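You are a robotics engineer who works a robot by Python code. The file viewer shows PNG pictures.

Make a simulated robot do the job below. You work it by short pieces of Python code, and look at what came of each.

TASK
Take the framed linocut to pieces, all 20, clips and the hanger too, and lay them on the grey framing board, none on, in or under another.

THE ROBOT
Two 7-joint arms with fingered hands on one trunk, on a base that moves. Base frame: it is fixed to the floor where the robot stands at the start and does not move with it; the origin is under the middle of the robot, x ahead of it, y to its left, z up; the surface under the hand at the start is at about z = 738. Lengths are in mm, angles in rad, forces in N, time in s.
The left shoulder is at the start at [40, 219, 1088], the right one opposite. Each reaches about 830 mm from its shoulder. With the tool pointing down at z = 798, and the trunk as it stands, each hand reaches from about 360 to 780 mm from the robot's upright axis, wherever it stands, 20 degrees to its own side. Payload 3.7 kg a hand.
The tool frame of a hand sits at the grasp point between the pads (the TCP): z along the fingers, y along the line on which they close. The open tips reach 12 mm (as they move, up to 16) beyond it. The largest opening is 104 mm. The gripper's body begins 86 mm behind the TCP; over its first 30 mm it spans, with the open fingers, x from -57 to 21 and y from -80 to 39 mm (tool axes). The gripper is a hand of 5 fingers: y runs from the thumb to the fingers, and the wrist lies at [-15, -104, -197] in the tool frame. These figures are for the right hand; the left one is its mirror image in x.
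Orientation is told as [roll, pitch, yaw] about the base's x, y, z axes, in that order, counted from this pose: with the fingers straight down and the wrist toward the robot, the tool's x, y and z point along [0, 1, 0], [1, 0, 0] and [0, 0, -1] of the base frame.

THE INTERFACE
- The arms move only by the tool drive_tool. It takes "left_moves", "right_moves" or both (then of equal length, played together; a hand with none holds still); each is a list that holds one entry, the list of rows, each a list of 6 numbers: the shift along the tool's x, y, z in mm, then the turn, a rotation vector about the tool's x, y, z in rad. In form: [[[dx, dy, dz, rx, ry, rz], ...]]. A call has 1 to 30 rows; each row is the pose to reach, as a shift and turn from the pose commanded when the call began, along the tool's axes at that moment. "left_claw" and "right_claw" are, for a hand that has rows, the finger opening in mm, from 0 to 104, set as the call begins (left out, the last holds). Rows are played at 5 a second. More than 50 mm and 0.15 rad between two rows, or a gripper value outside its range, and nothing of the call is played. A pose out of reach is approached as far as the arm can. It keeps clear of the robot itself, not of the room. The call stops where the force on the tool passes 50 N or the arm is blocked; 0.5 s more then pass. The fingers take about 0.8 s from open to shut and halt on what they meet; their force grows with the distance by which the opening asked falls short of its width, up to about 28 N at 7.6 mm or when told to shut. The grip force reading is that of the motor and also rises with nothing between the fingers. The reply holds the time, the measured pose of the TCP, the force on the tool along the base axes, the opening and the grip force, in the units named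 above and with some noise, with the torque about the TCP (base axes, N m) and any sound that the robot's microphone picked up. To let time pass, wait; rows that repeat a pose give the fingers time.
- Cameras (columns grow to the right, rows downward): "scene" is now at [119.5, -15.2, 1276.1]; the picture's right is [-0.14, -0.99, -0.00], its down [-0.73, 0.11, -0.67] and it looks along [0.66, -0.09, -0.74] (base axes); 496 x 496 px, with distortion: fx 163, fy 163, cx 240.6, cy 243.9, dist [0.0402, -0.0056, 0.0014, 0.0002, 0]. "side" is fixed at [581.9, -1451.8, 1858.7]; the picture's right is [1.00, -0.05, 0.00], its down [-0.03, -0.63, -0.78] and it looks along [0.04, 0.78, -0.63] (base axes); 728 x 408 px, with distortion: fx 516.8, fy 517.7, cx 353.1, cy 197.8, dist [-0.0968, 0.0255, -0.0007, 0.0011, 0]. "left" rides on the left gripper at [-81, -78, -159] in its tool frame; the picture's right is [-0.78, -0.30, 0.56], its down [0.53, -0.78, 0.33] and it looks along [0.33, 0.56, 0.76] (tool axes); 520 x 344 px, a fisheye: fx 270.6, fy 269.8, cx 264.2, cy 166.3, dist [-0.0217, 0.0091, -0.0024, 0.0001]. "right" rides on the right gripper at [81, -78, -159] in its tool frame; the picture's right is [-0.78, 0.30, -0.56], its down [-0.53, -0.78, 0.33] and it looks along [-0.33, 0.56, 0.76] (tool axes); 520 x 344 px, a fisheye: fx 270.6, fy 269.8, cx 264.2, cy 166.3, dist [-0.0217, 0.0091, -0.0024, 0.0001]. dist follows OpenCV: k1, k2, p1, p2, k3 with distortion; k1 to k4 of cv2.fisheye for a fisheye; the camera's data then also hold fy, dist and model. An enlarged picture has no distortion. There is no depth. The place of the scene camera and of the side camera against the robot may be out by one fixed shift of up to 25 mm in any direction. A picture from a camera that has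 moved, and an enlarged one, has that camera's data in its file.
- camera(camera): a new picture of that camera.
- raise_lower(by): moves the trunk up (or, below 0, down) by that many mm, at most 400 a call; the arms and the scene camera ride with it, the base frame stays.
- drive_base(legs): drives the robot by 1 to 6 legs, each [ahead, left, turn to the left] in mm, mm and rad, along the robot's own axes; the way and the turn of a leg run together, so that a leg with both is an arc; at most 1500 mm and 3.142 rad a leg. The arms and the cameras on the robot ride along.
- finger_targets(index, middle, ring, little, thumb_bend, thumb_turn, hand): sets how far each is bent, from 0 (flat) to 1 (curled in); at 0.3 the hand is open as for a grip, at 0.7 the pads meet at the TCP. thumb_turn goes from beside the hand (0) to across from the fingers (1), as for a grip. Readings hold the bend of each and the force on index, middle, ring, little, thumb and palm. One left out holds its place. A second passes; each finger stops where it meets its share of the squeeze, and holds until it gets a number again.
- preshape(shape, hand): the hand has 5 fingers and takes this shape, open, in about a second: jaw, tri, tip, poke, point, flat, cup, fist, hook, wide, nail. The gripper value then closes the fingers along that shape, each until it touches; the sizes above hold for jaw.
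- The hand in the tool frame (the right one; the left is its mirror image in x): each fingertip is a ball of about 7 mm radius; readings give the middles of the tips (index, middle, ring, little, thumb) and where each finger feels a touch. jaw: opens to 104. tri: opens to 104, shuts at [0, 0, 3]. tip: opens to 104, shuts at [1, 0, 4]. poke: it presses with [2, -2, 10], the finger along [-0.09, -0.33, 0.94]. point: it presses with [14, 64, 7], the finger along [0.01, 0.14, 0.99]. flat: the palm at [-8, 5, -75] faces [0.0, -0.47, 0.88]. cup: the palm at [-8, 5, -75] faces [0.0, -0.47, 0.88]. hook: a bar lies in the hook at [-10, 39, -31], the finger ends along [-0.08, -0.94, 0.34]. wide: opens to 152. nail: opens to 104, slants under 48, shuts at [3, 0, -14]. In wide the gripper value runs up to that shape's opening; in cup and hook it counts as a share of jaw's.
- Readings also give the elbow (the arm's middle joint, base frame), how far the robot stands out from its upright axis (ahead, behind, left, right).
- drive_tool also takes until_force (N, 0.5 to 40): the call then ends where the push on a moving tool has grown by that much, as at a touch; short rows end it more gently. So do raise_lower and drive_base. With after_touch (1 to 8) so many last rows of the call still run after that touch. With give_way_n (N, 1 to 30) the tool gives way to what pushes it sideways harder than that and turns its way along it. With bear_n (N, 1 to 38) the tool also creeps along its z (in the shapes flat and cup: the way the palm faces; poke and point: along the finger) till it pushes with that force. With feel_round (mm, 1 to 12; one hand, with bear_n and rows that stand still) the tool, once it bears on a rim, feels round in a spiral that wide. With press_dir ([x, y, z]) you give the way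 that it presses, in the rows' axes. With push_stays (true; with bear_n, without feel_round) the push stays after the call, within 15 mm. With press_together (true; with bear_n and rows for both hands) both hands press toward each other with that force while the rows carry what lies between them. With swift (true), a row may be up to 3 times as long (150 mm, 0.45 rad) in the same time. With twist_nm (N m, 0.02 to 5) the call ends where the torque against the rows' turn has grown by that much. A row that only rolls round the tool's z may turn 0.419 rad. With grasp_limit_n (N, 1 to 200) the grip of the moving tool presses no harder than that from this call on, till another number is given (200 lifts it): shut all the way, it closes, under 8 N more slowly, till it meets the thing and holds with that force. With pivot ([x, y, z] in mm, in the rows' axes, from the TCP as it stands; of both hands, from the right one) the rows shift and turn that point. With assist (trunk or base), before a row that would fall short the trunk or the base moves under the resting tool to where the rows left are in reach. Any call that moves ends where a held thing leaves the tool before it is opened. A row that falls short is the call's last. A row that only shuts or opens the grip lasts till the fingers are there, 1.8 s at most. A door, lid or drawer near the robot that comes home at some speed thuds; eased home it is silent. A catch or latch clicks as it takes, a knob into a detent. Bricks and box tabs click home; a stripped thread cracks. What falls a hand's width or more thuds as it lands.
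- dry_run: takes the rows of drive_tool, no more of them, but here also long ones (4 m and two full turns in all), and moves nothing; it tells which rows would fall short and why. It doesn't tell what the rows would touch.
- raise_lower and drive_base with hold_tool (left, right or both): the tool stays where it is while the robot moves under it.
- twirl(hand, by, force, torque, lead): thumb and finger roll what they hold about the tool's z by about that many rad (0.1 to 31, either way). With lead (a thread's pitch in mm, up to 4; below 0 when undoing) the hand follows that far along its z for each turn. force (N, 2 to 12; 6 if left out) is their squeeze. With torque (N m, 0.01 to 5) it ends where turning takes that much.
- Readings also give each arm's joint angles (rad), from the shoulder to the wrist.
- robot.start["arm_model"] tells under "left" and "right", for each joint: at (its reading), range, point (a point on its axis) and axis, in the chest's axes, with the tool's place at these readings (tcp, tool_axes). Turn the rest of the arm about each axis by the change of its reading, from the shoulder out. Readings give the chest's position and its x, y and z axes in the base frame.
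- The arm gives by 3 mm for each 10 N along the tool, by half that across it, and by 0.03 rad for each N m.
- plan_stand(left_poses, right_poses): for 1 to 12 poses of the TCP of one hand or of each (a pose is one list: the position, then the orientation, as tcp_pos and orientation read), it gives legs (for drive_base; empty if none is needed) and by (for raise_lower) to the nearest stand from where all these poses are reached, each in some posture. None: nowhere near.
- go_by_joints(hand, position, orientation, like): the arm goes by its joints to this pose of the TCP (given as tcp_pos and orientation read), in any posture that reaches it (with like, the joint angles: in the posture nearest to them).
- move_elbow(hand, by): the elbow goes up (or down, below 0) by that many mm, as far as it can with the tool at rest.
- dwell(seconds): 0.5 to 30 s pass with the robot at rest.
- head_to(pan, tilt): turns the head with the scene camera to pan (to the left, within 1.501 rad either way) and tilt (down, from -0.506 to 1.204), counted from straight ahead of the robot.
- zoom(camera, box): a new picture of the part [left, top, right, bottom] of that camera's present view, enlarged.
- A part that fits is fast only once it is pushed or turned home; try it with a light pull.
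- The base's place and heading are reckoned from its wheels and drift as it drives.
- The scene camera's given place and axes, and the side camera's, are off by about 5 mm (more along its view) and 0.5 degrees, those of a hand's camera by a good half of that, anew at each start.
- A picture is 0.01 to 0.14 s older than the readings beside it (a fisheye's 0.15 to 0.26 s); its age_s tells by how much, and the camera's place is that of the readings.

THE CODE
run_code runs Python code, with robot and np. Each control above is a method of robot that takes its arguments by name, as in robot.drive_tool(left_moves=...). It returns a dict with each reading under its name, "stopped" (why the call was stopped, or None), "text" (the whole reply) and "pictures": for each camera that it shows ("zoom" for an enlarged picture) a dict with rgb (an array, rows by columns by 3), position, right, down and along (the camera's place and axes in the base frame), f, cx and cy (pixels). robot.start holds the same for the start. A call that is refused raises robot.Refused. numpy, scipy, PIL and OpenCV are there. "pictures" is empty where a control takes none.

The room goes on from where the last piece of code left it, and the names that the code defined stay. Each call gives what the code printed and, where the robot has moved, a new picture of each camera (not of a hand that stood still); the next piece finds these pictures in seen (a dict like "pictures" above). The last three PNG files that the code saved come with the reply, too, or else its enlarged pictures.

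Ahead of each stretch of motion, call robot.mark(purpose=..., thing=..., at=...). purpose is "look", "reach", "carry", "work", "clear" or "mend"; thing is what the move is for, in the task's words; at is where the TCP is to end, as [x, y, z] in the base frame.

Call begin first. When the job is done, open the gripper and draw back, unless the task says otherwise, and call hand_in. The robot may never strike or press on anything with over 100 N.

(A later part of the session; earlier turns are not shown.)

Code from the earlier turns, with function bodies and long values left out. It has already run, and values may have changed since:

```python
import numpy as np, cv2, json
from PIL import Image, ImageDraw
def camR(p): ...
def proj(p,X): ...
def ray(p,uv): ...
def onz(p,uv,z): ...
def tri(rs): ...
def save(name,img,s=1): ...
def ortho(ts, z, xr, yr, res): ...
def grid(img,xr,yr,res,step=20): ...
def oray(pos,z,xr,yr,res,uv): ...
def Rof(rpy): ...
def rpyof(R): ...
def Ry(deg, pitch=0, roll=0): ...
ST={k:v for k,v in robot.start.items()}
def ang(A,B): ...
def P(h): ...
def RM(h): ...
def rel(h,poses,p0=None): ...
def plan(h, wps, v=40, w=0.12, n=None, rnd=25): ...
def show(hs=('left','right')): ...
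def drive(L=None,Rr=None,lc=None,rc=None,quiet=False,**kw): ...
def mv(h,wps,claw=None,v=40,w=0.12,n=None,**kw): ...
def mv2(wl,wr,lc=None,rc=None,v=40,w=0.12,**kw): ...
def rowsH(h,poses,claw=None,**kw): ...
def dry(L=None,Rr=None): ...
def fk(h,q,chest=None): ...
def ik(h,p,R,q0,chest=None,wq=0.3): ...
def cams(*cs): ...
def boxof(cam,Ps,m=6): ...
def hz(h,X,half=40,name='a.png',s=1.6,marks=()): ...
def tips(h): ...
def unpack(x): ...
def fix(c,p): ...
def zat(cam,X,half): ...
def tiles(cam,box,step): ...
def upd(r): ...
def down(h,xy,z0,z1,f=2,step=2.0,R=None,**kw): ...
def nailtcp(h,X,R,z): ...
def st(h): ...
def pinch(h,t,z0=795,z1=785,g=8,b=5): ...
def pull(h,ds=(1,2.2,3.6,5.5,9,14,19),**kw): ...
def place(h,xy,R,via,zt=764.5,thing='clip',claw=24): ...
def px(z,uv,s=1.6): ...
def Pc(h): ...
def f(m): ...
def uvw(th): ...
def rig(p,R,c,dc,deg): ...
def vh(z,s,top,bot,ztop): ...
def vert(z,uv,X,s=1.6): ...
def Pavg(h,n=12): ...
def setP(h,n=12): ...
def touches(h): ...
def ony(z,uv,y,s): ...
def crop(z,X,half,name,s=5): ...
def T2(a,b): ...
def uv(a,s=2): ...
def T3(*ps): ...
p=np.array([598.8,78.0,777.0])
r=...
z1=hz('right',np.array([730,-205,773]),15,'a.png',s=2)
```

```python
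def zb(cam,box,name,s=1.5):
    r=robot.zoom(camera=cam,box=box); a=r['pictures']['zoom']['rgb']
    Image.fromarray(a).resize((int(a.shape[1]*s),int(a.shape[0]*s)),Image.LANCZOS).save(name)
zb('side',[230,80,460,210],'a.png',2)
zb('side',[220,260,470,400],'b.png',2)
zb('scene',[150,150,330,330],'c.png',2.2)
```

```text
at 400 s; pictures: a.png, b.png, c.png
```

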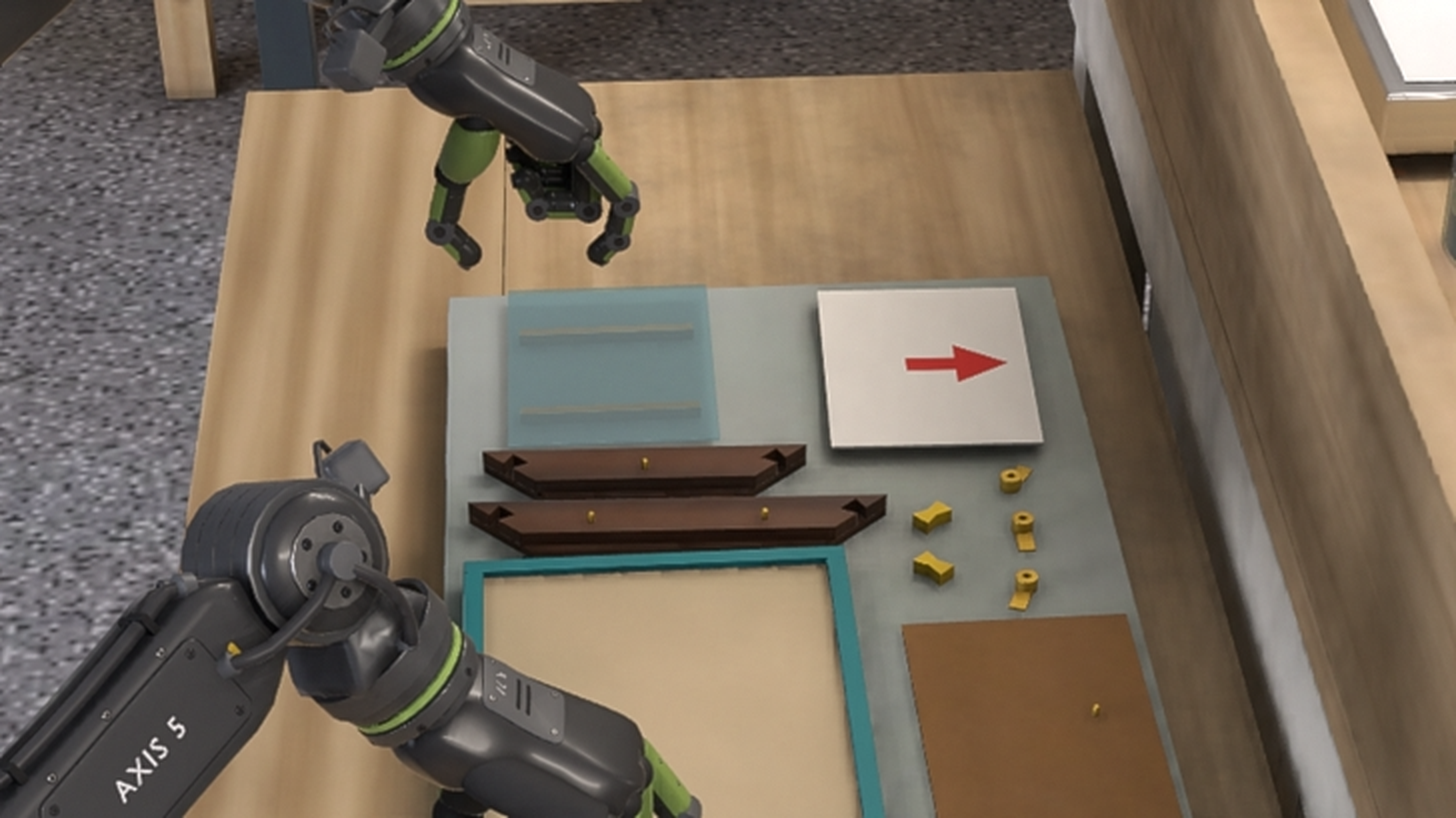

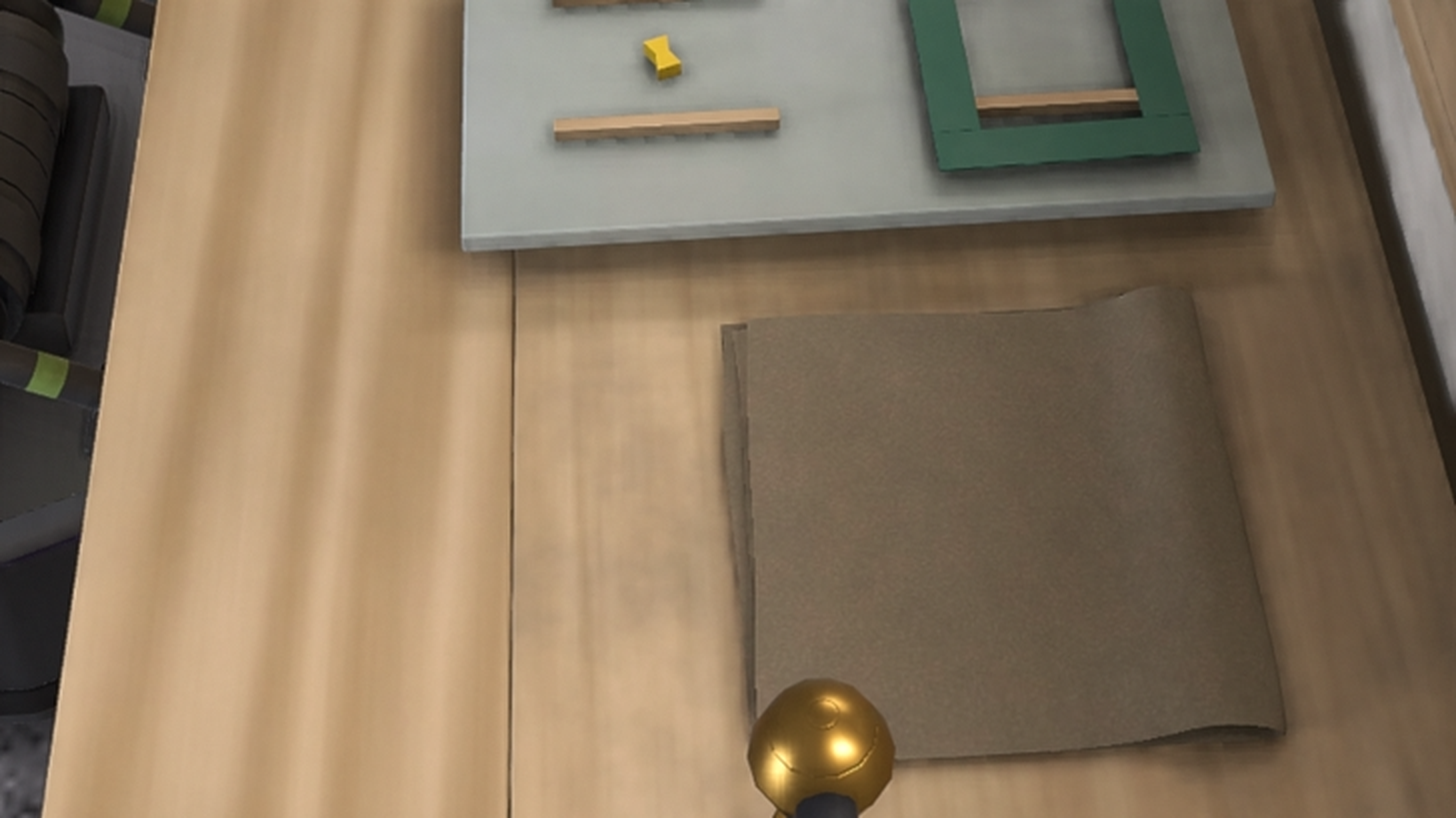

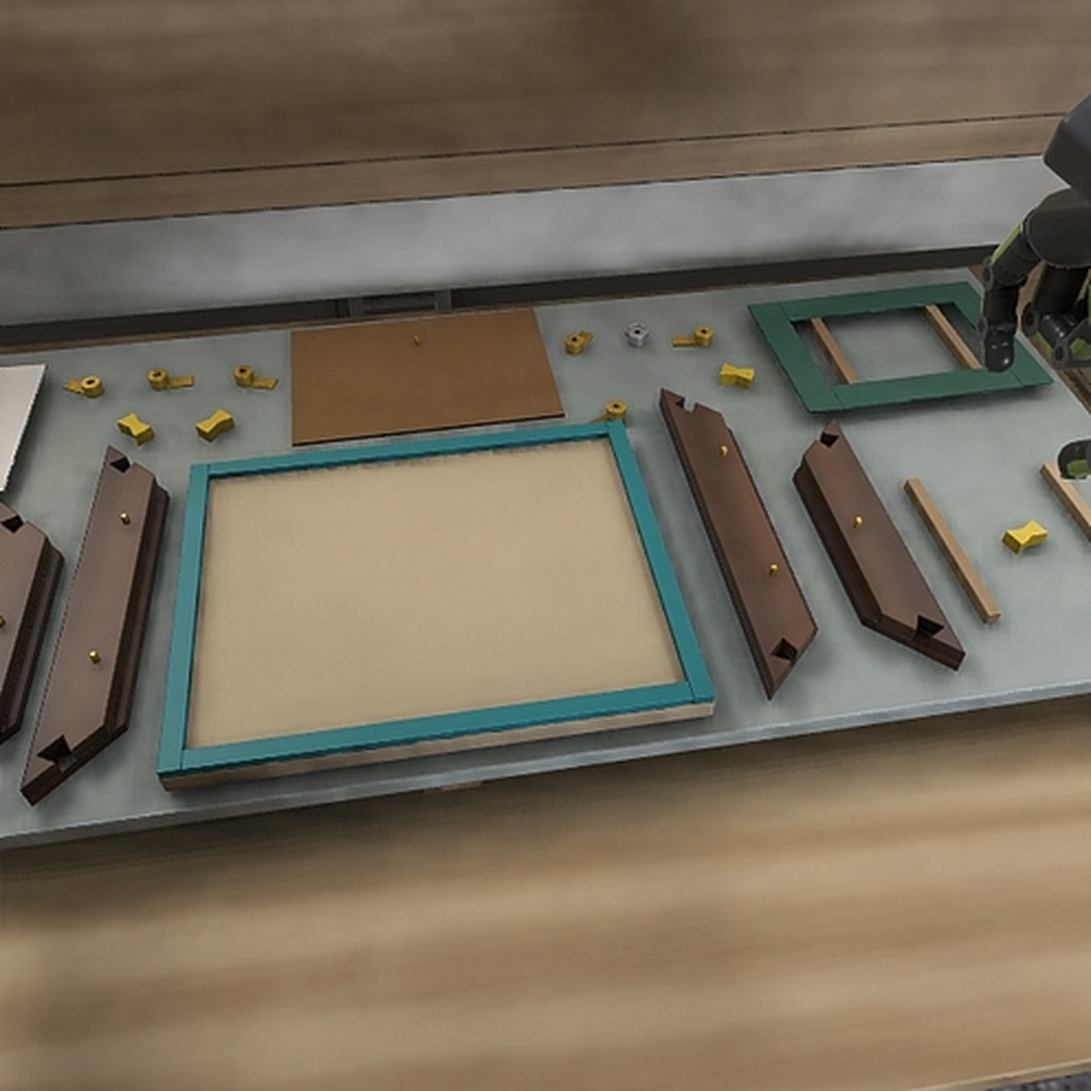

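```python
z1=hz('right',np.array([722,-385,782]),10,'a.png',s=2)
z2=hz('scene',np.array([722,-385,782]),15,'b.png',s=2)
z3=hz('right',np.array([810,-395,782]),10,'c.png',s=2)
from PIL import ImageOps
for n in 'abc':
    im=Image.open(n+'.png'); a=np.asarray(im).astype(float)/255; a=np.clip(a*1.5,0,1)**0.7; Image.fromarray((a*255).astype('uint8')).save(n+'.png')
```

```text
at 400 s; pictures: a.png, b.png, c.png
```

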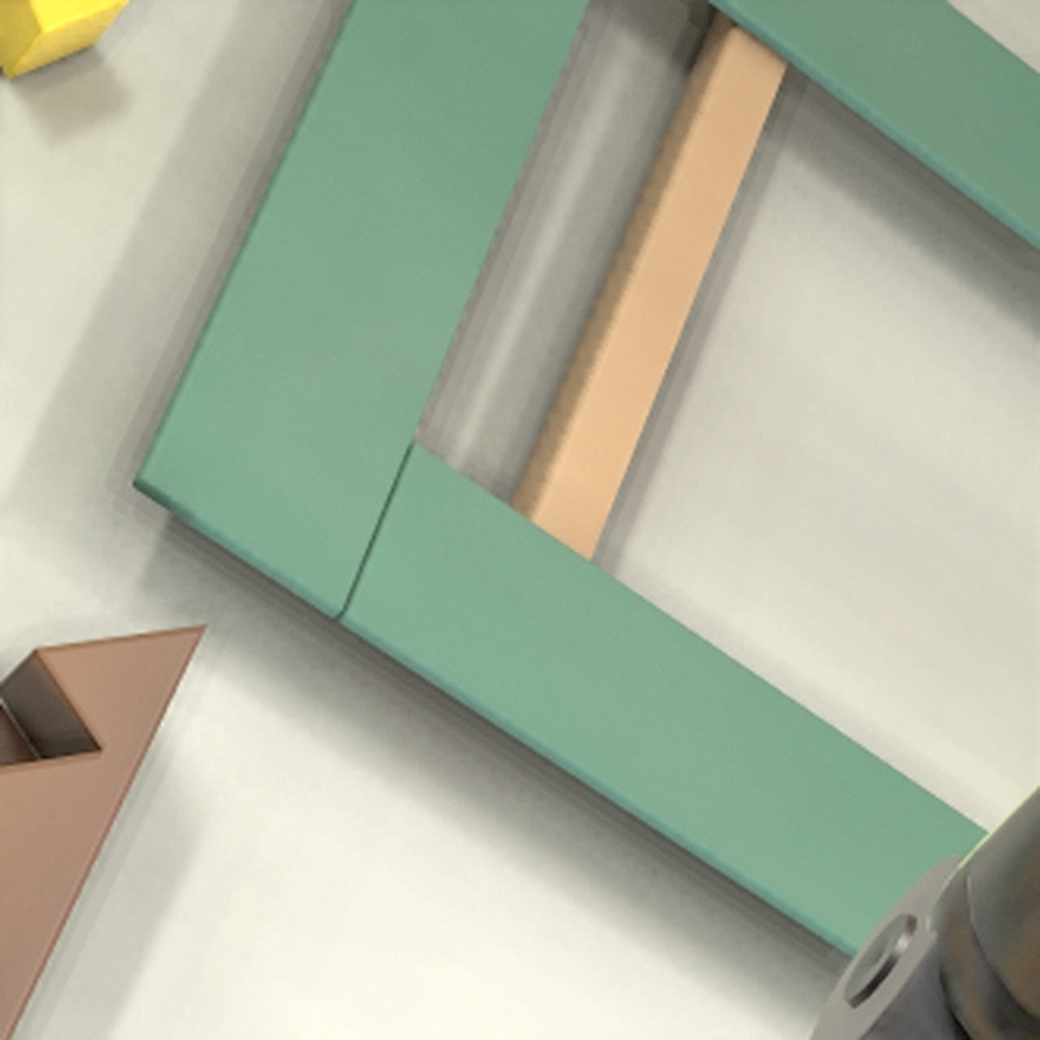

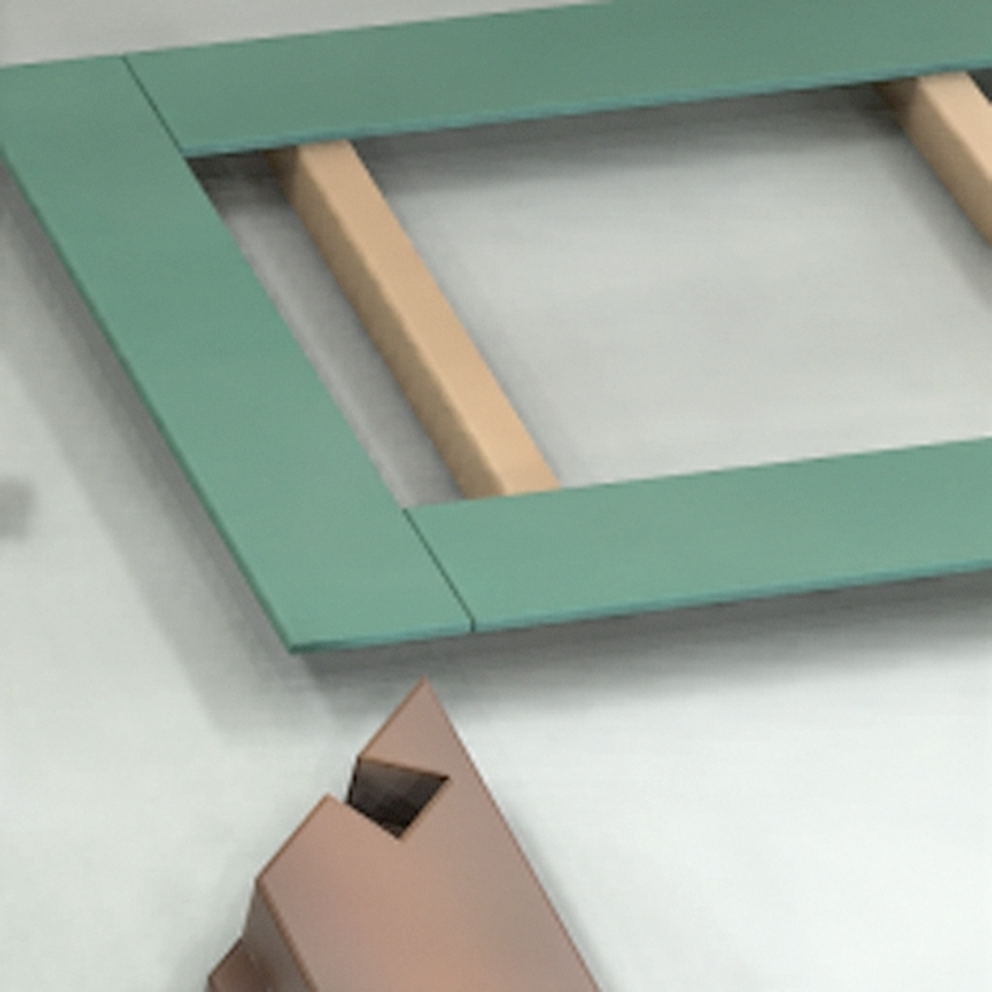

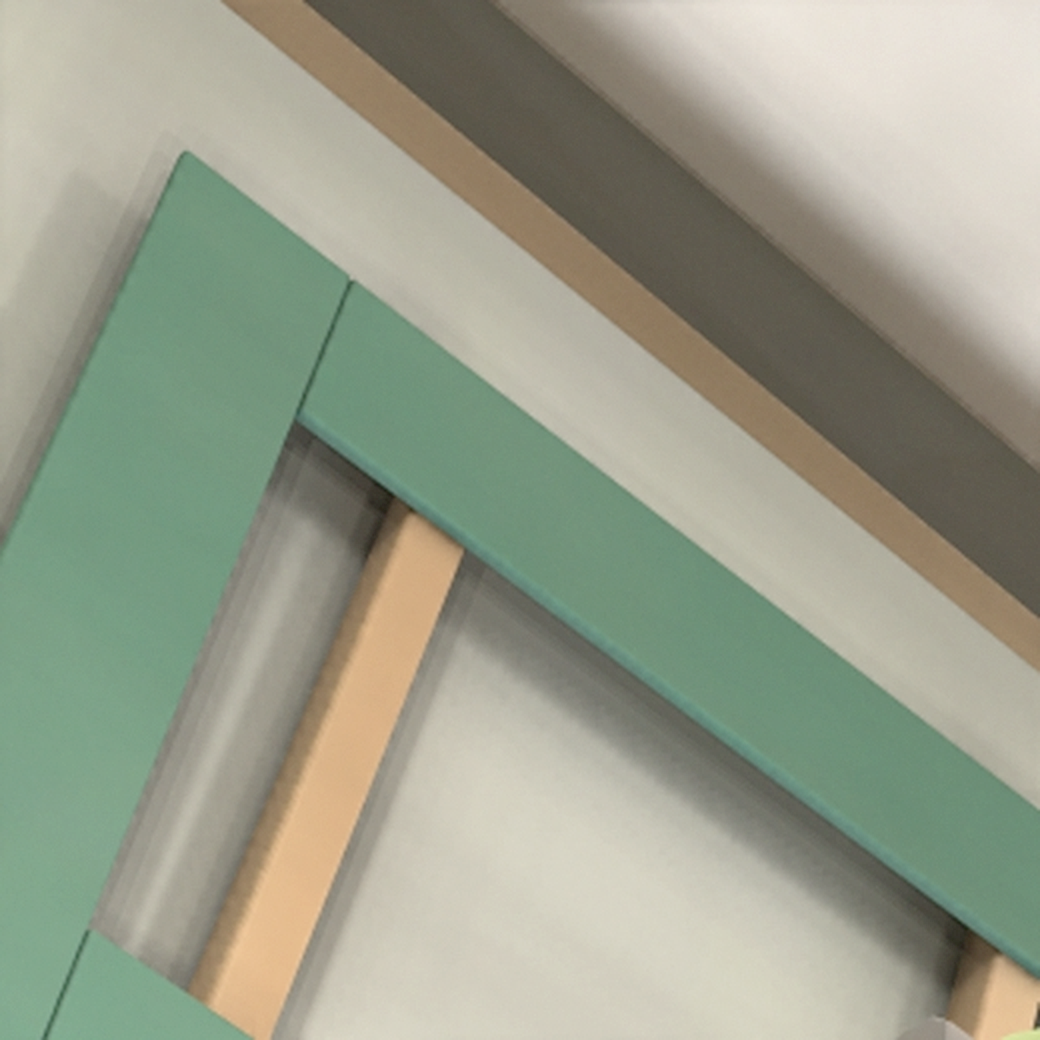

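```python
def crop(cam,X,w,name,k=8):
    z=hz(cam,np.array(X,float),8,name,s=1); u,v=proj(z,X)[0]; a=z['rgb']; u=int(u);v=int(v)
    b=a[max(0,v-w):v+w,max(0,u-w):u+w].astype(float); lo,hi=np.percentile(b,1),np.percentile(b,99)
    b=np.clip((b-lo)/(hi-lo),0,1)
    return Image.fromarray((b*255).astype('uint8')).resize((2*w*k,2*w*k),Image.BICUBIC)
ims=[crop('scene',[497,168,783],35,'t.png'),crop('left',[622,168,783],35,'t.png'),crop('left',[497,168,783],35,'t.png'),
     crop('scene',[690,158,783],35,'t.png'),crop('left',[690,158,783],35,'t.png'),crop('side',[692,158,783],35,'t.png')]
im=Image.new('RGB',(560*3,560*2))
for i,x in enumerate(ims): im.paste(x,(560*(i%3),560*(i//3)))
import os; os.remove('t.png'); im.save('a.png')
hz('left',np.array([815,-105,777]),10,'b.png',s=2)
```

```text
Traceback (most recent call last):
  File "code165", line 11, in <module>
    hz('left',np.array([815,-105,777]),10,'b.png',s=2)
    ~~^^^^^^^^^^^^^^^^^^^^^^^^^^^^^^^^^^^^^^^^^^^^^^^^
  File "code13", line 7, in hz
    cams(h); z=zat(h,X,half); im=Image.fromarray(z['rgb']).resize((int(z['rgb'].shape[1]*s),int(z['rgb'].shape[0]*s)),Image.LANCZOS); d=ImageDraw.Draw(im)
               ~~~^^^^^^^^^^
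  File "code16", line 9, in zat
    def zat(cam,X,half): return fix(cam,_zat(cam,X,half,{cam:fix(cam,CAM[cam])}))
                                        ~~~~^^^^^^^^^^^^^^^^^^^^^^^^^^^^^^^^^^^^
  File "code5", line 9, in zat
    r=robot.zoom(camera=cam,box=[int(round(v)) for v in box])
Refused: -4 is not a number from 0 to 344
at 400 s; pictures: a.png
```

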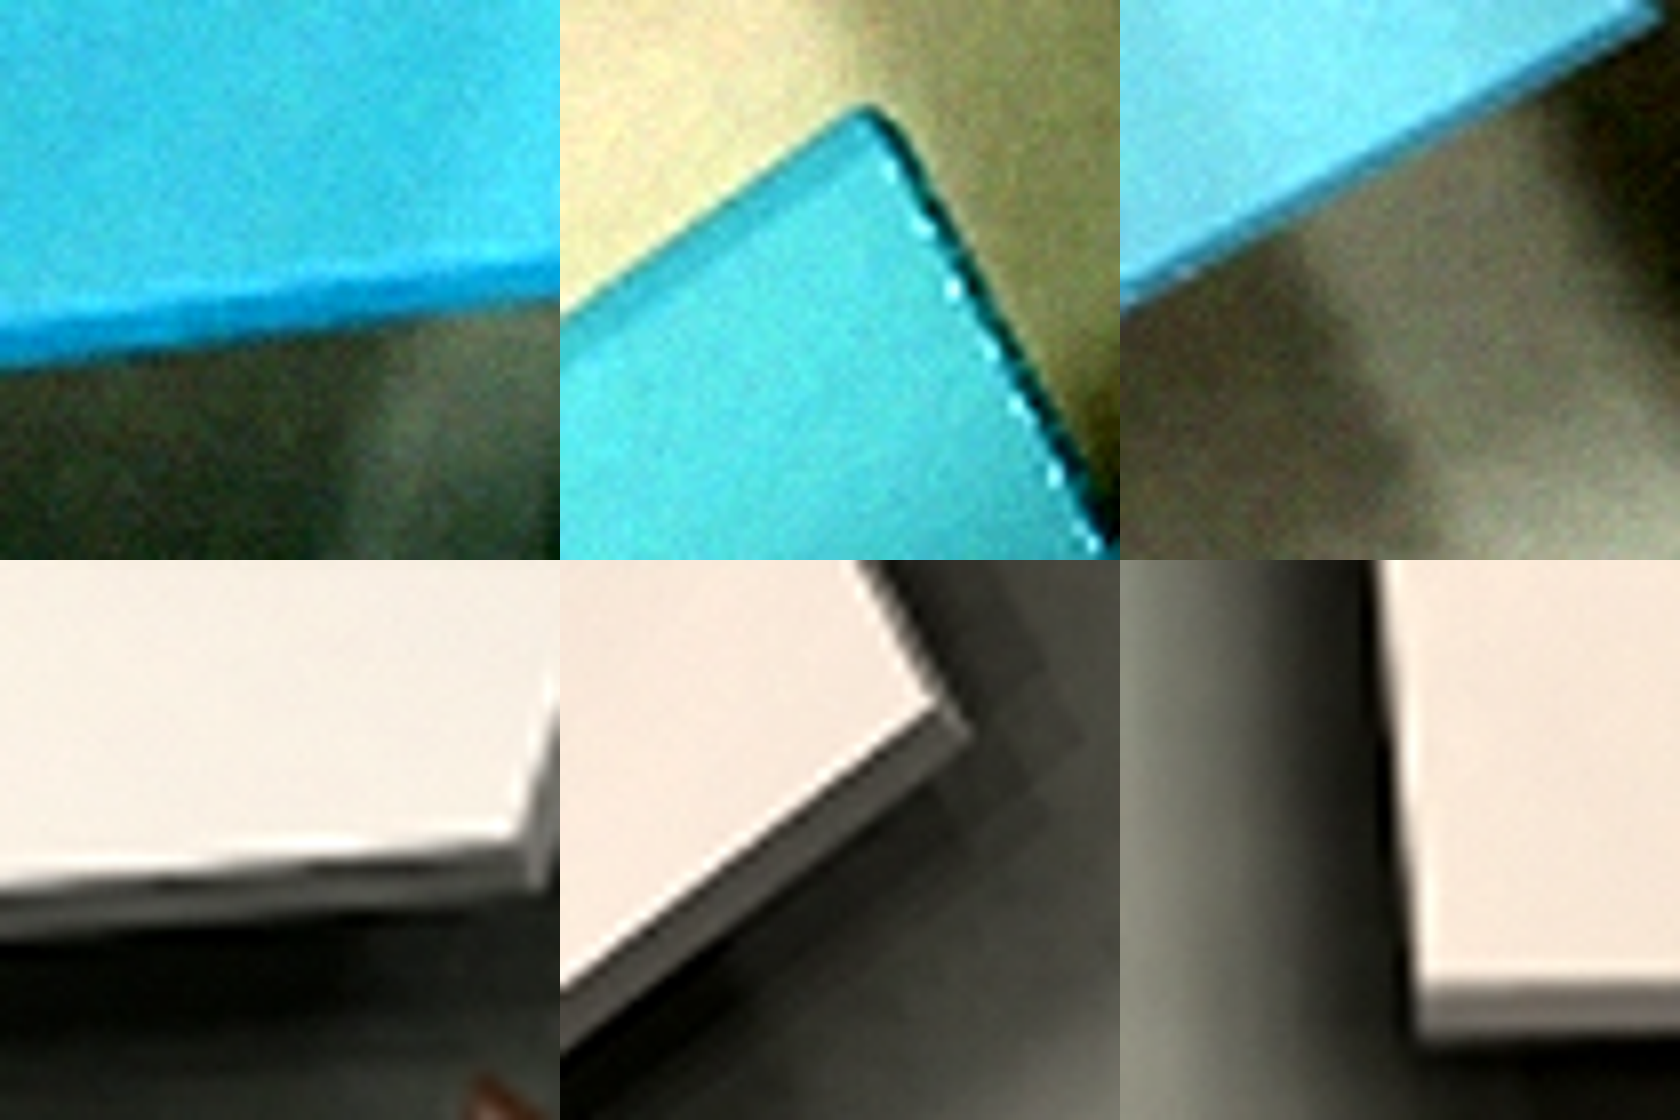

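```python
cams('right'); 
def crop2(cam,X,w,k=4):
    z=zat(cam,np.array(X,float),8); u,v=proj(z,X)[0]; a=z['rgb']; u=int(u);v=int(v)
    b=a[max(0,v-w):v+w,max(0,u-w):u+w]
    return Image.fromarray(b).resize((2*w*k,2*w*k),Image.BICUBIC)
cams('scene'); cams('side')
zz=zat('scene',np.array([785,-105,775]),80); 
Image.fromarray(zz['rgb']).save('b.png')
X=[818,-103,777]
ims=[]
for cam in ('right','scene','side'):
    ims.append(crop2(cam,X,70))
for cam in ('right','scene','side'):
    ims.append(crop2(cam,[661,-288,789],70))
im=Image.new('RGB',(560*3,560*2))
for i,x in enumerate(ims): im.paste(x,(560*(i%3),560*(i//3)))
im.save('a.png')
```

```text
at 400 s; pictures: b.png, a.png
```

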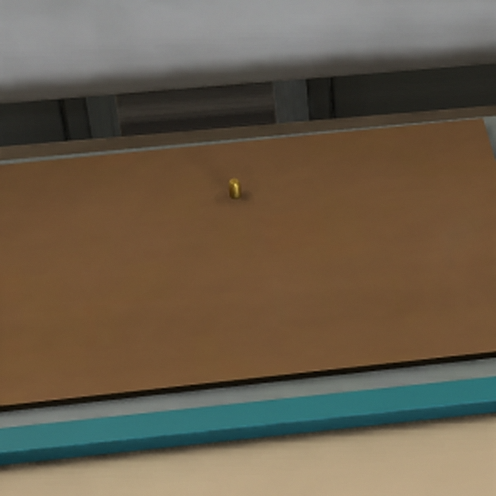

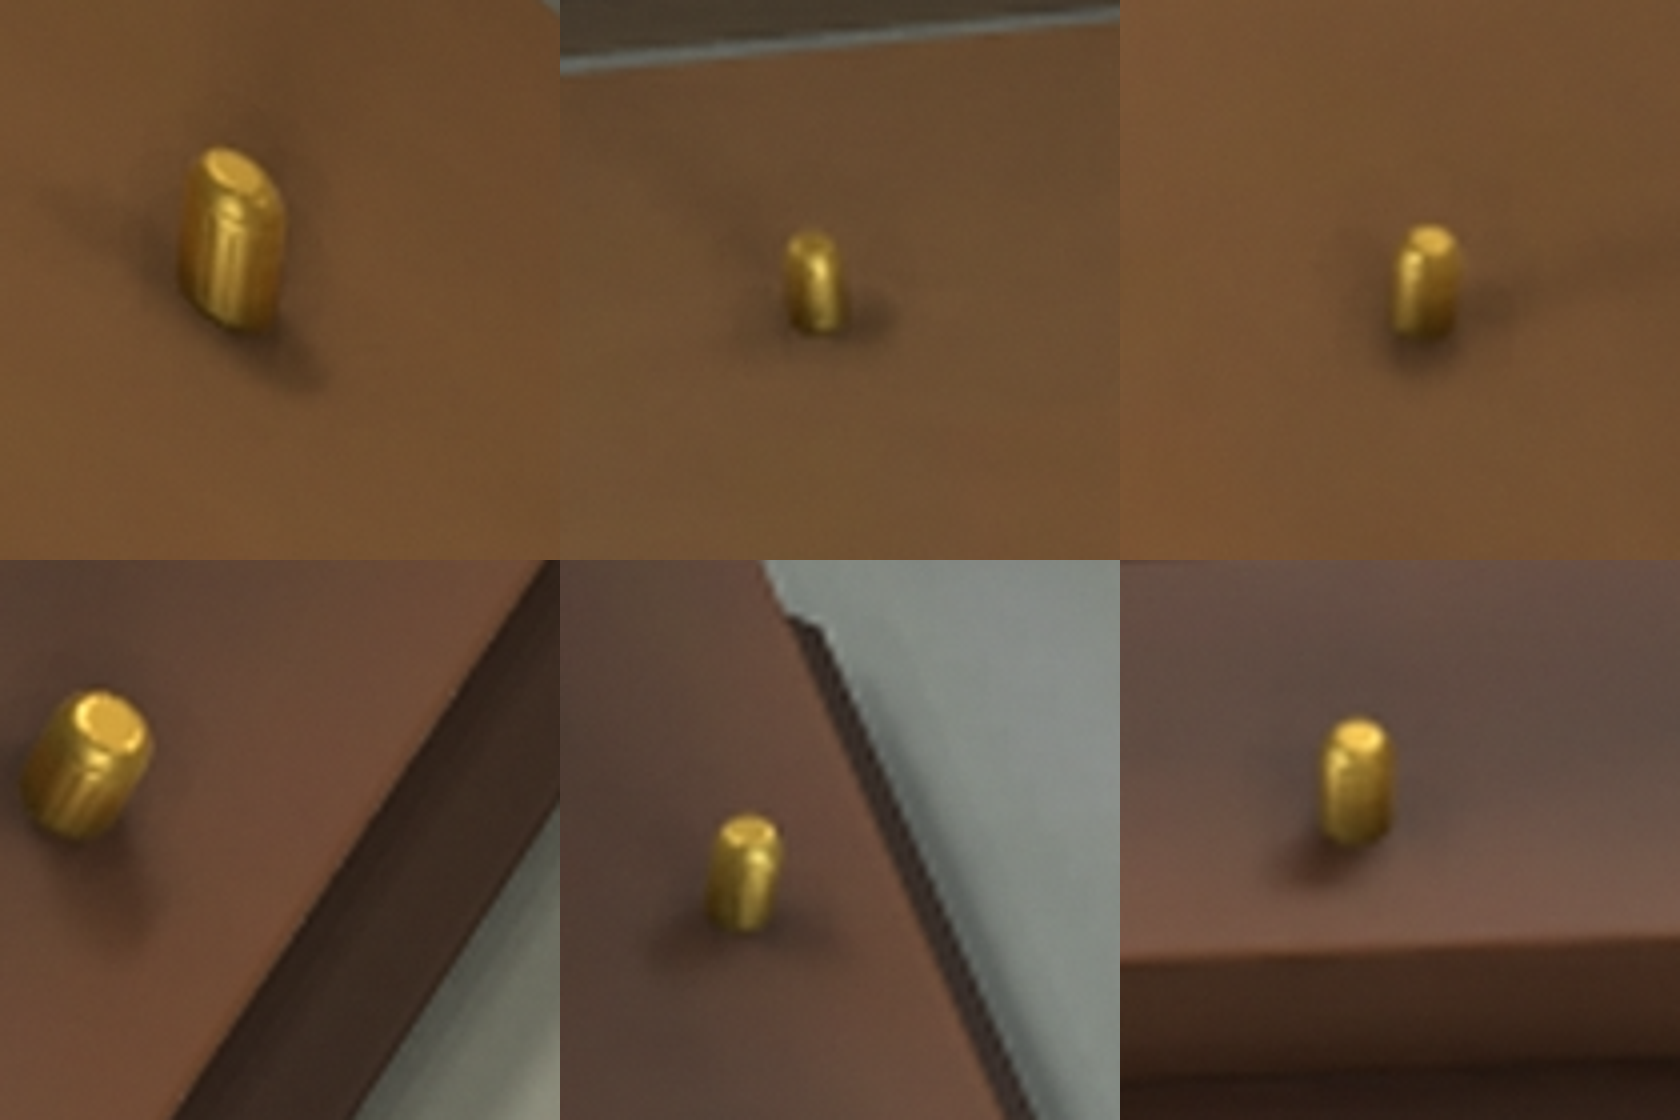

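Request:
hand_in()

```text
Handed in.
```

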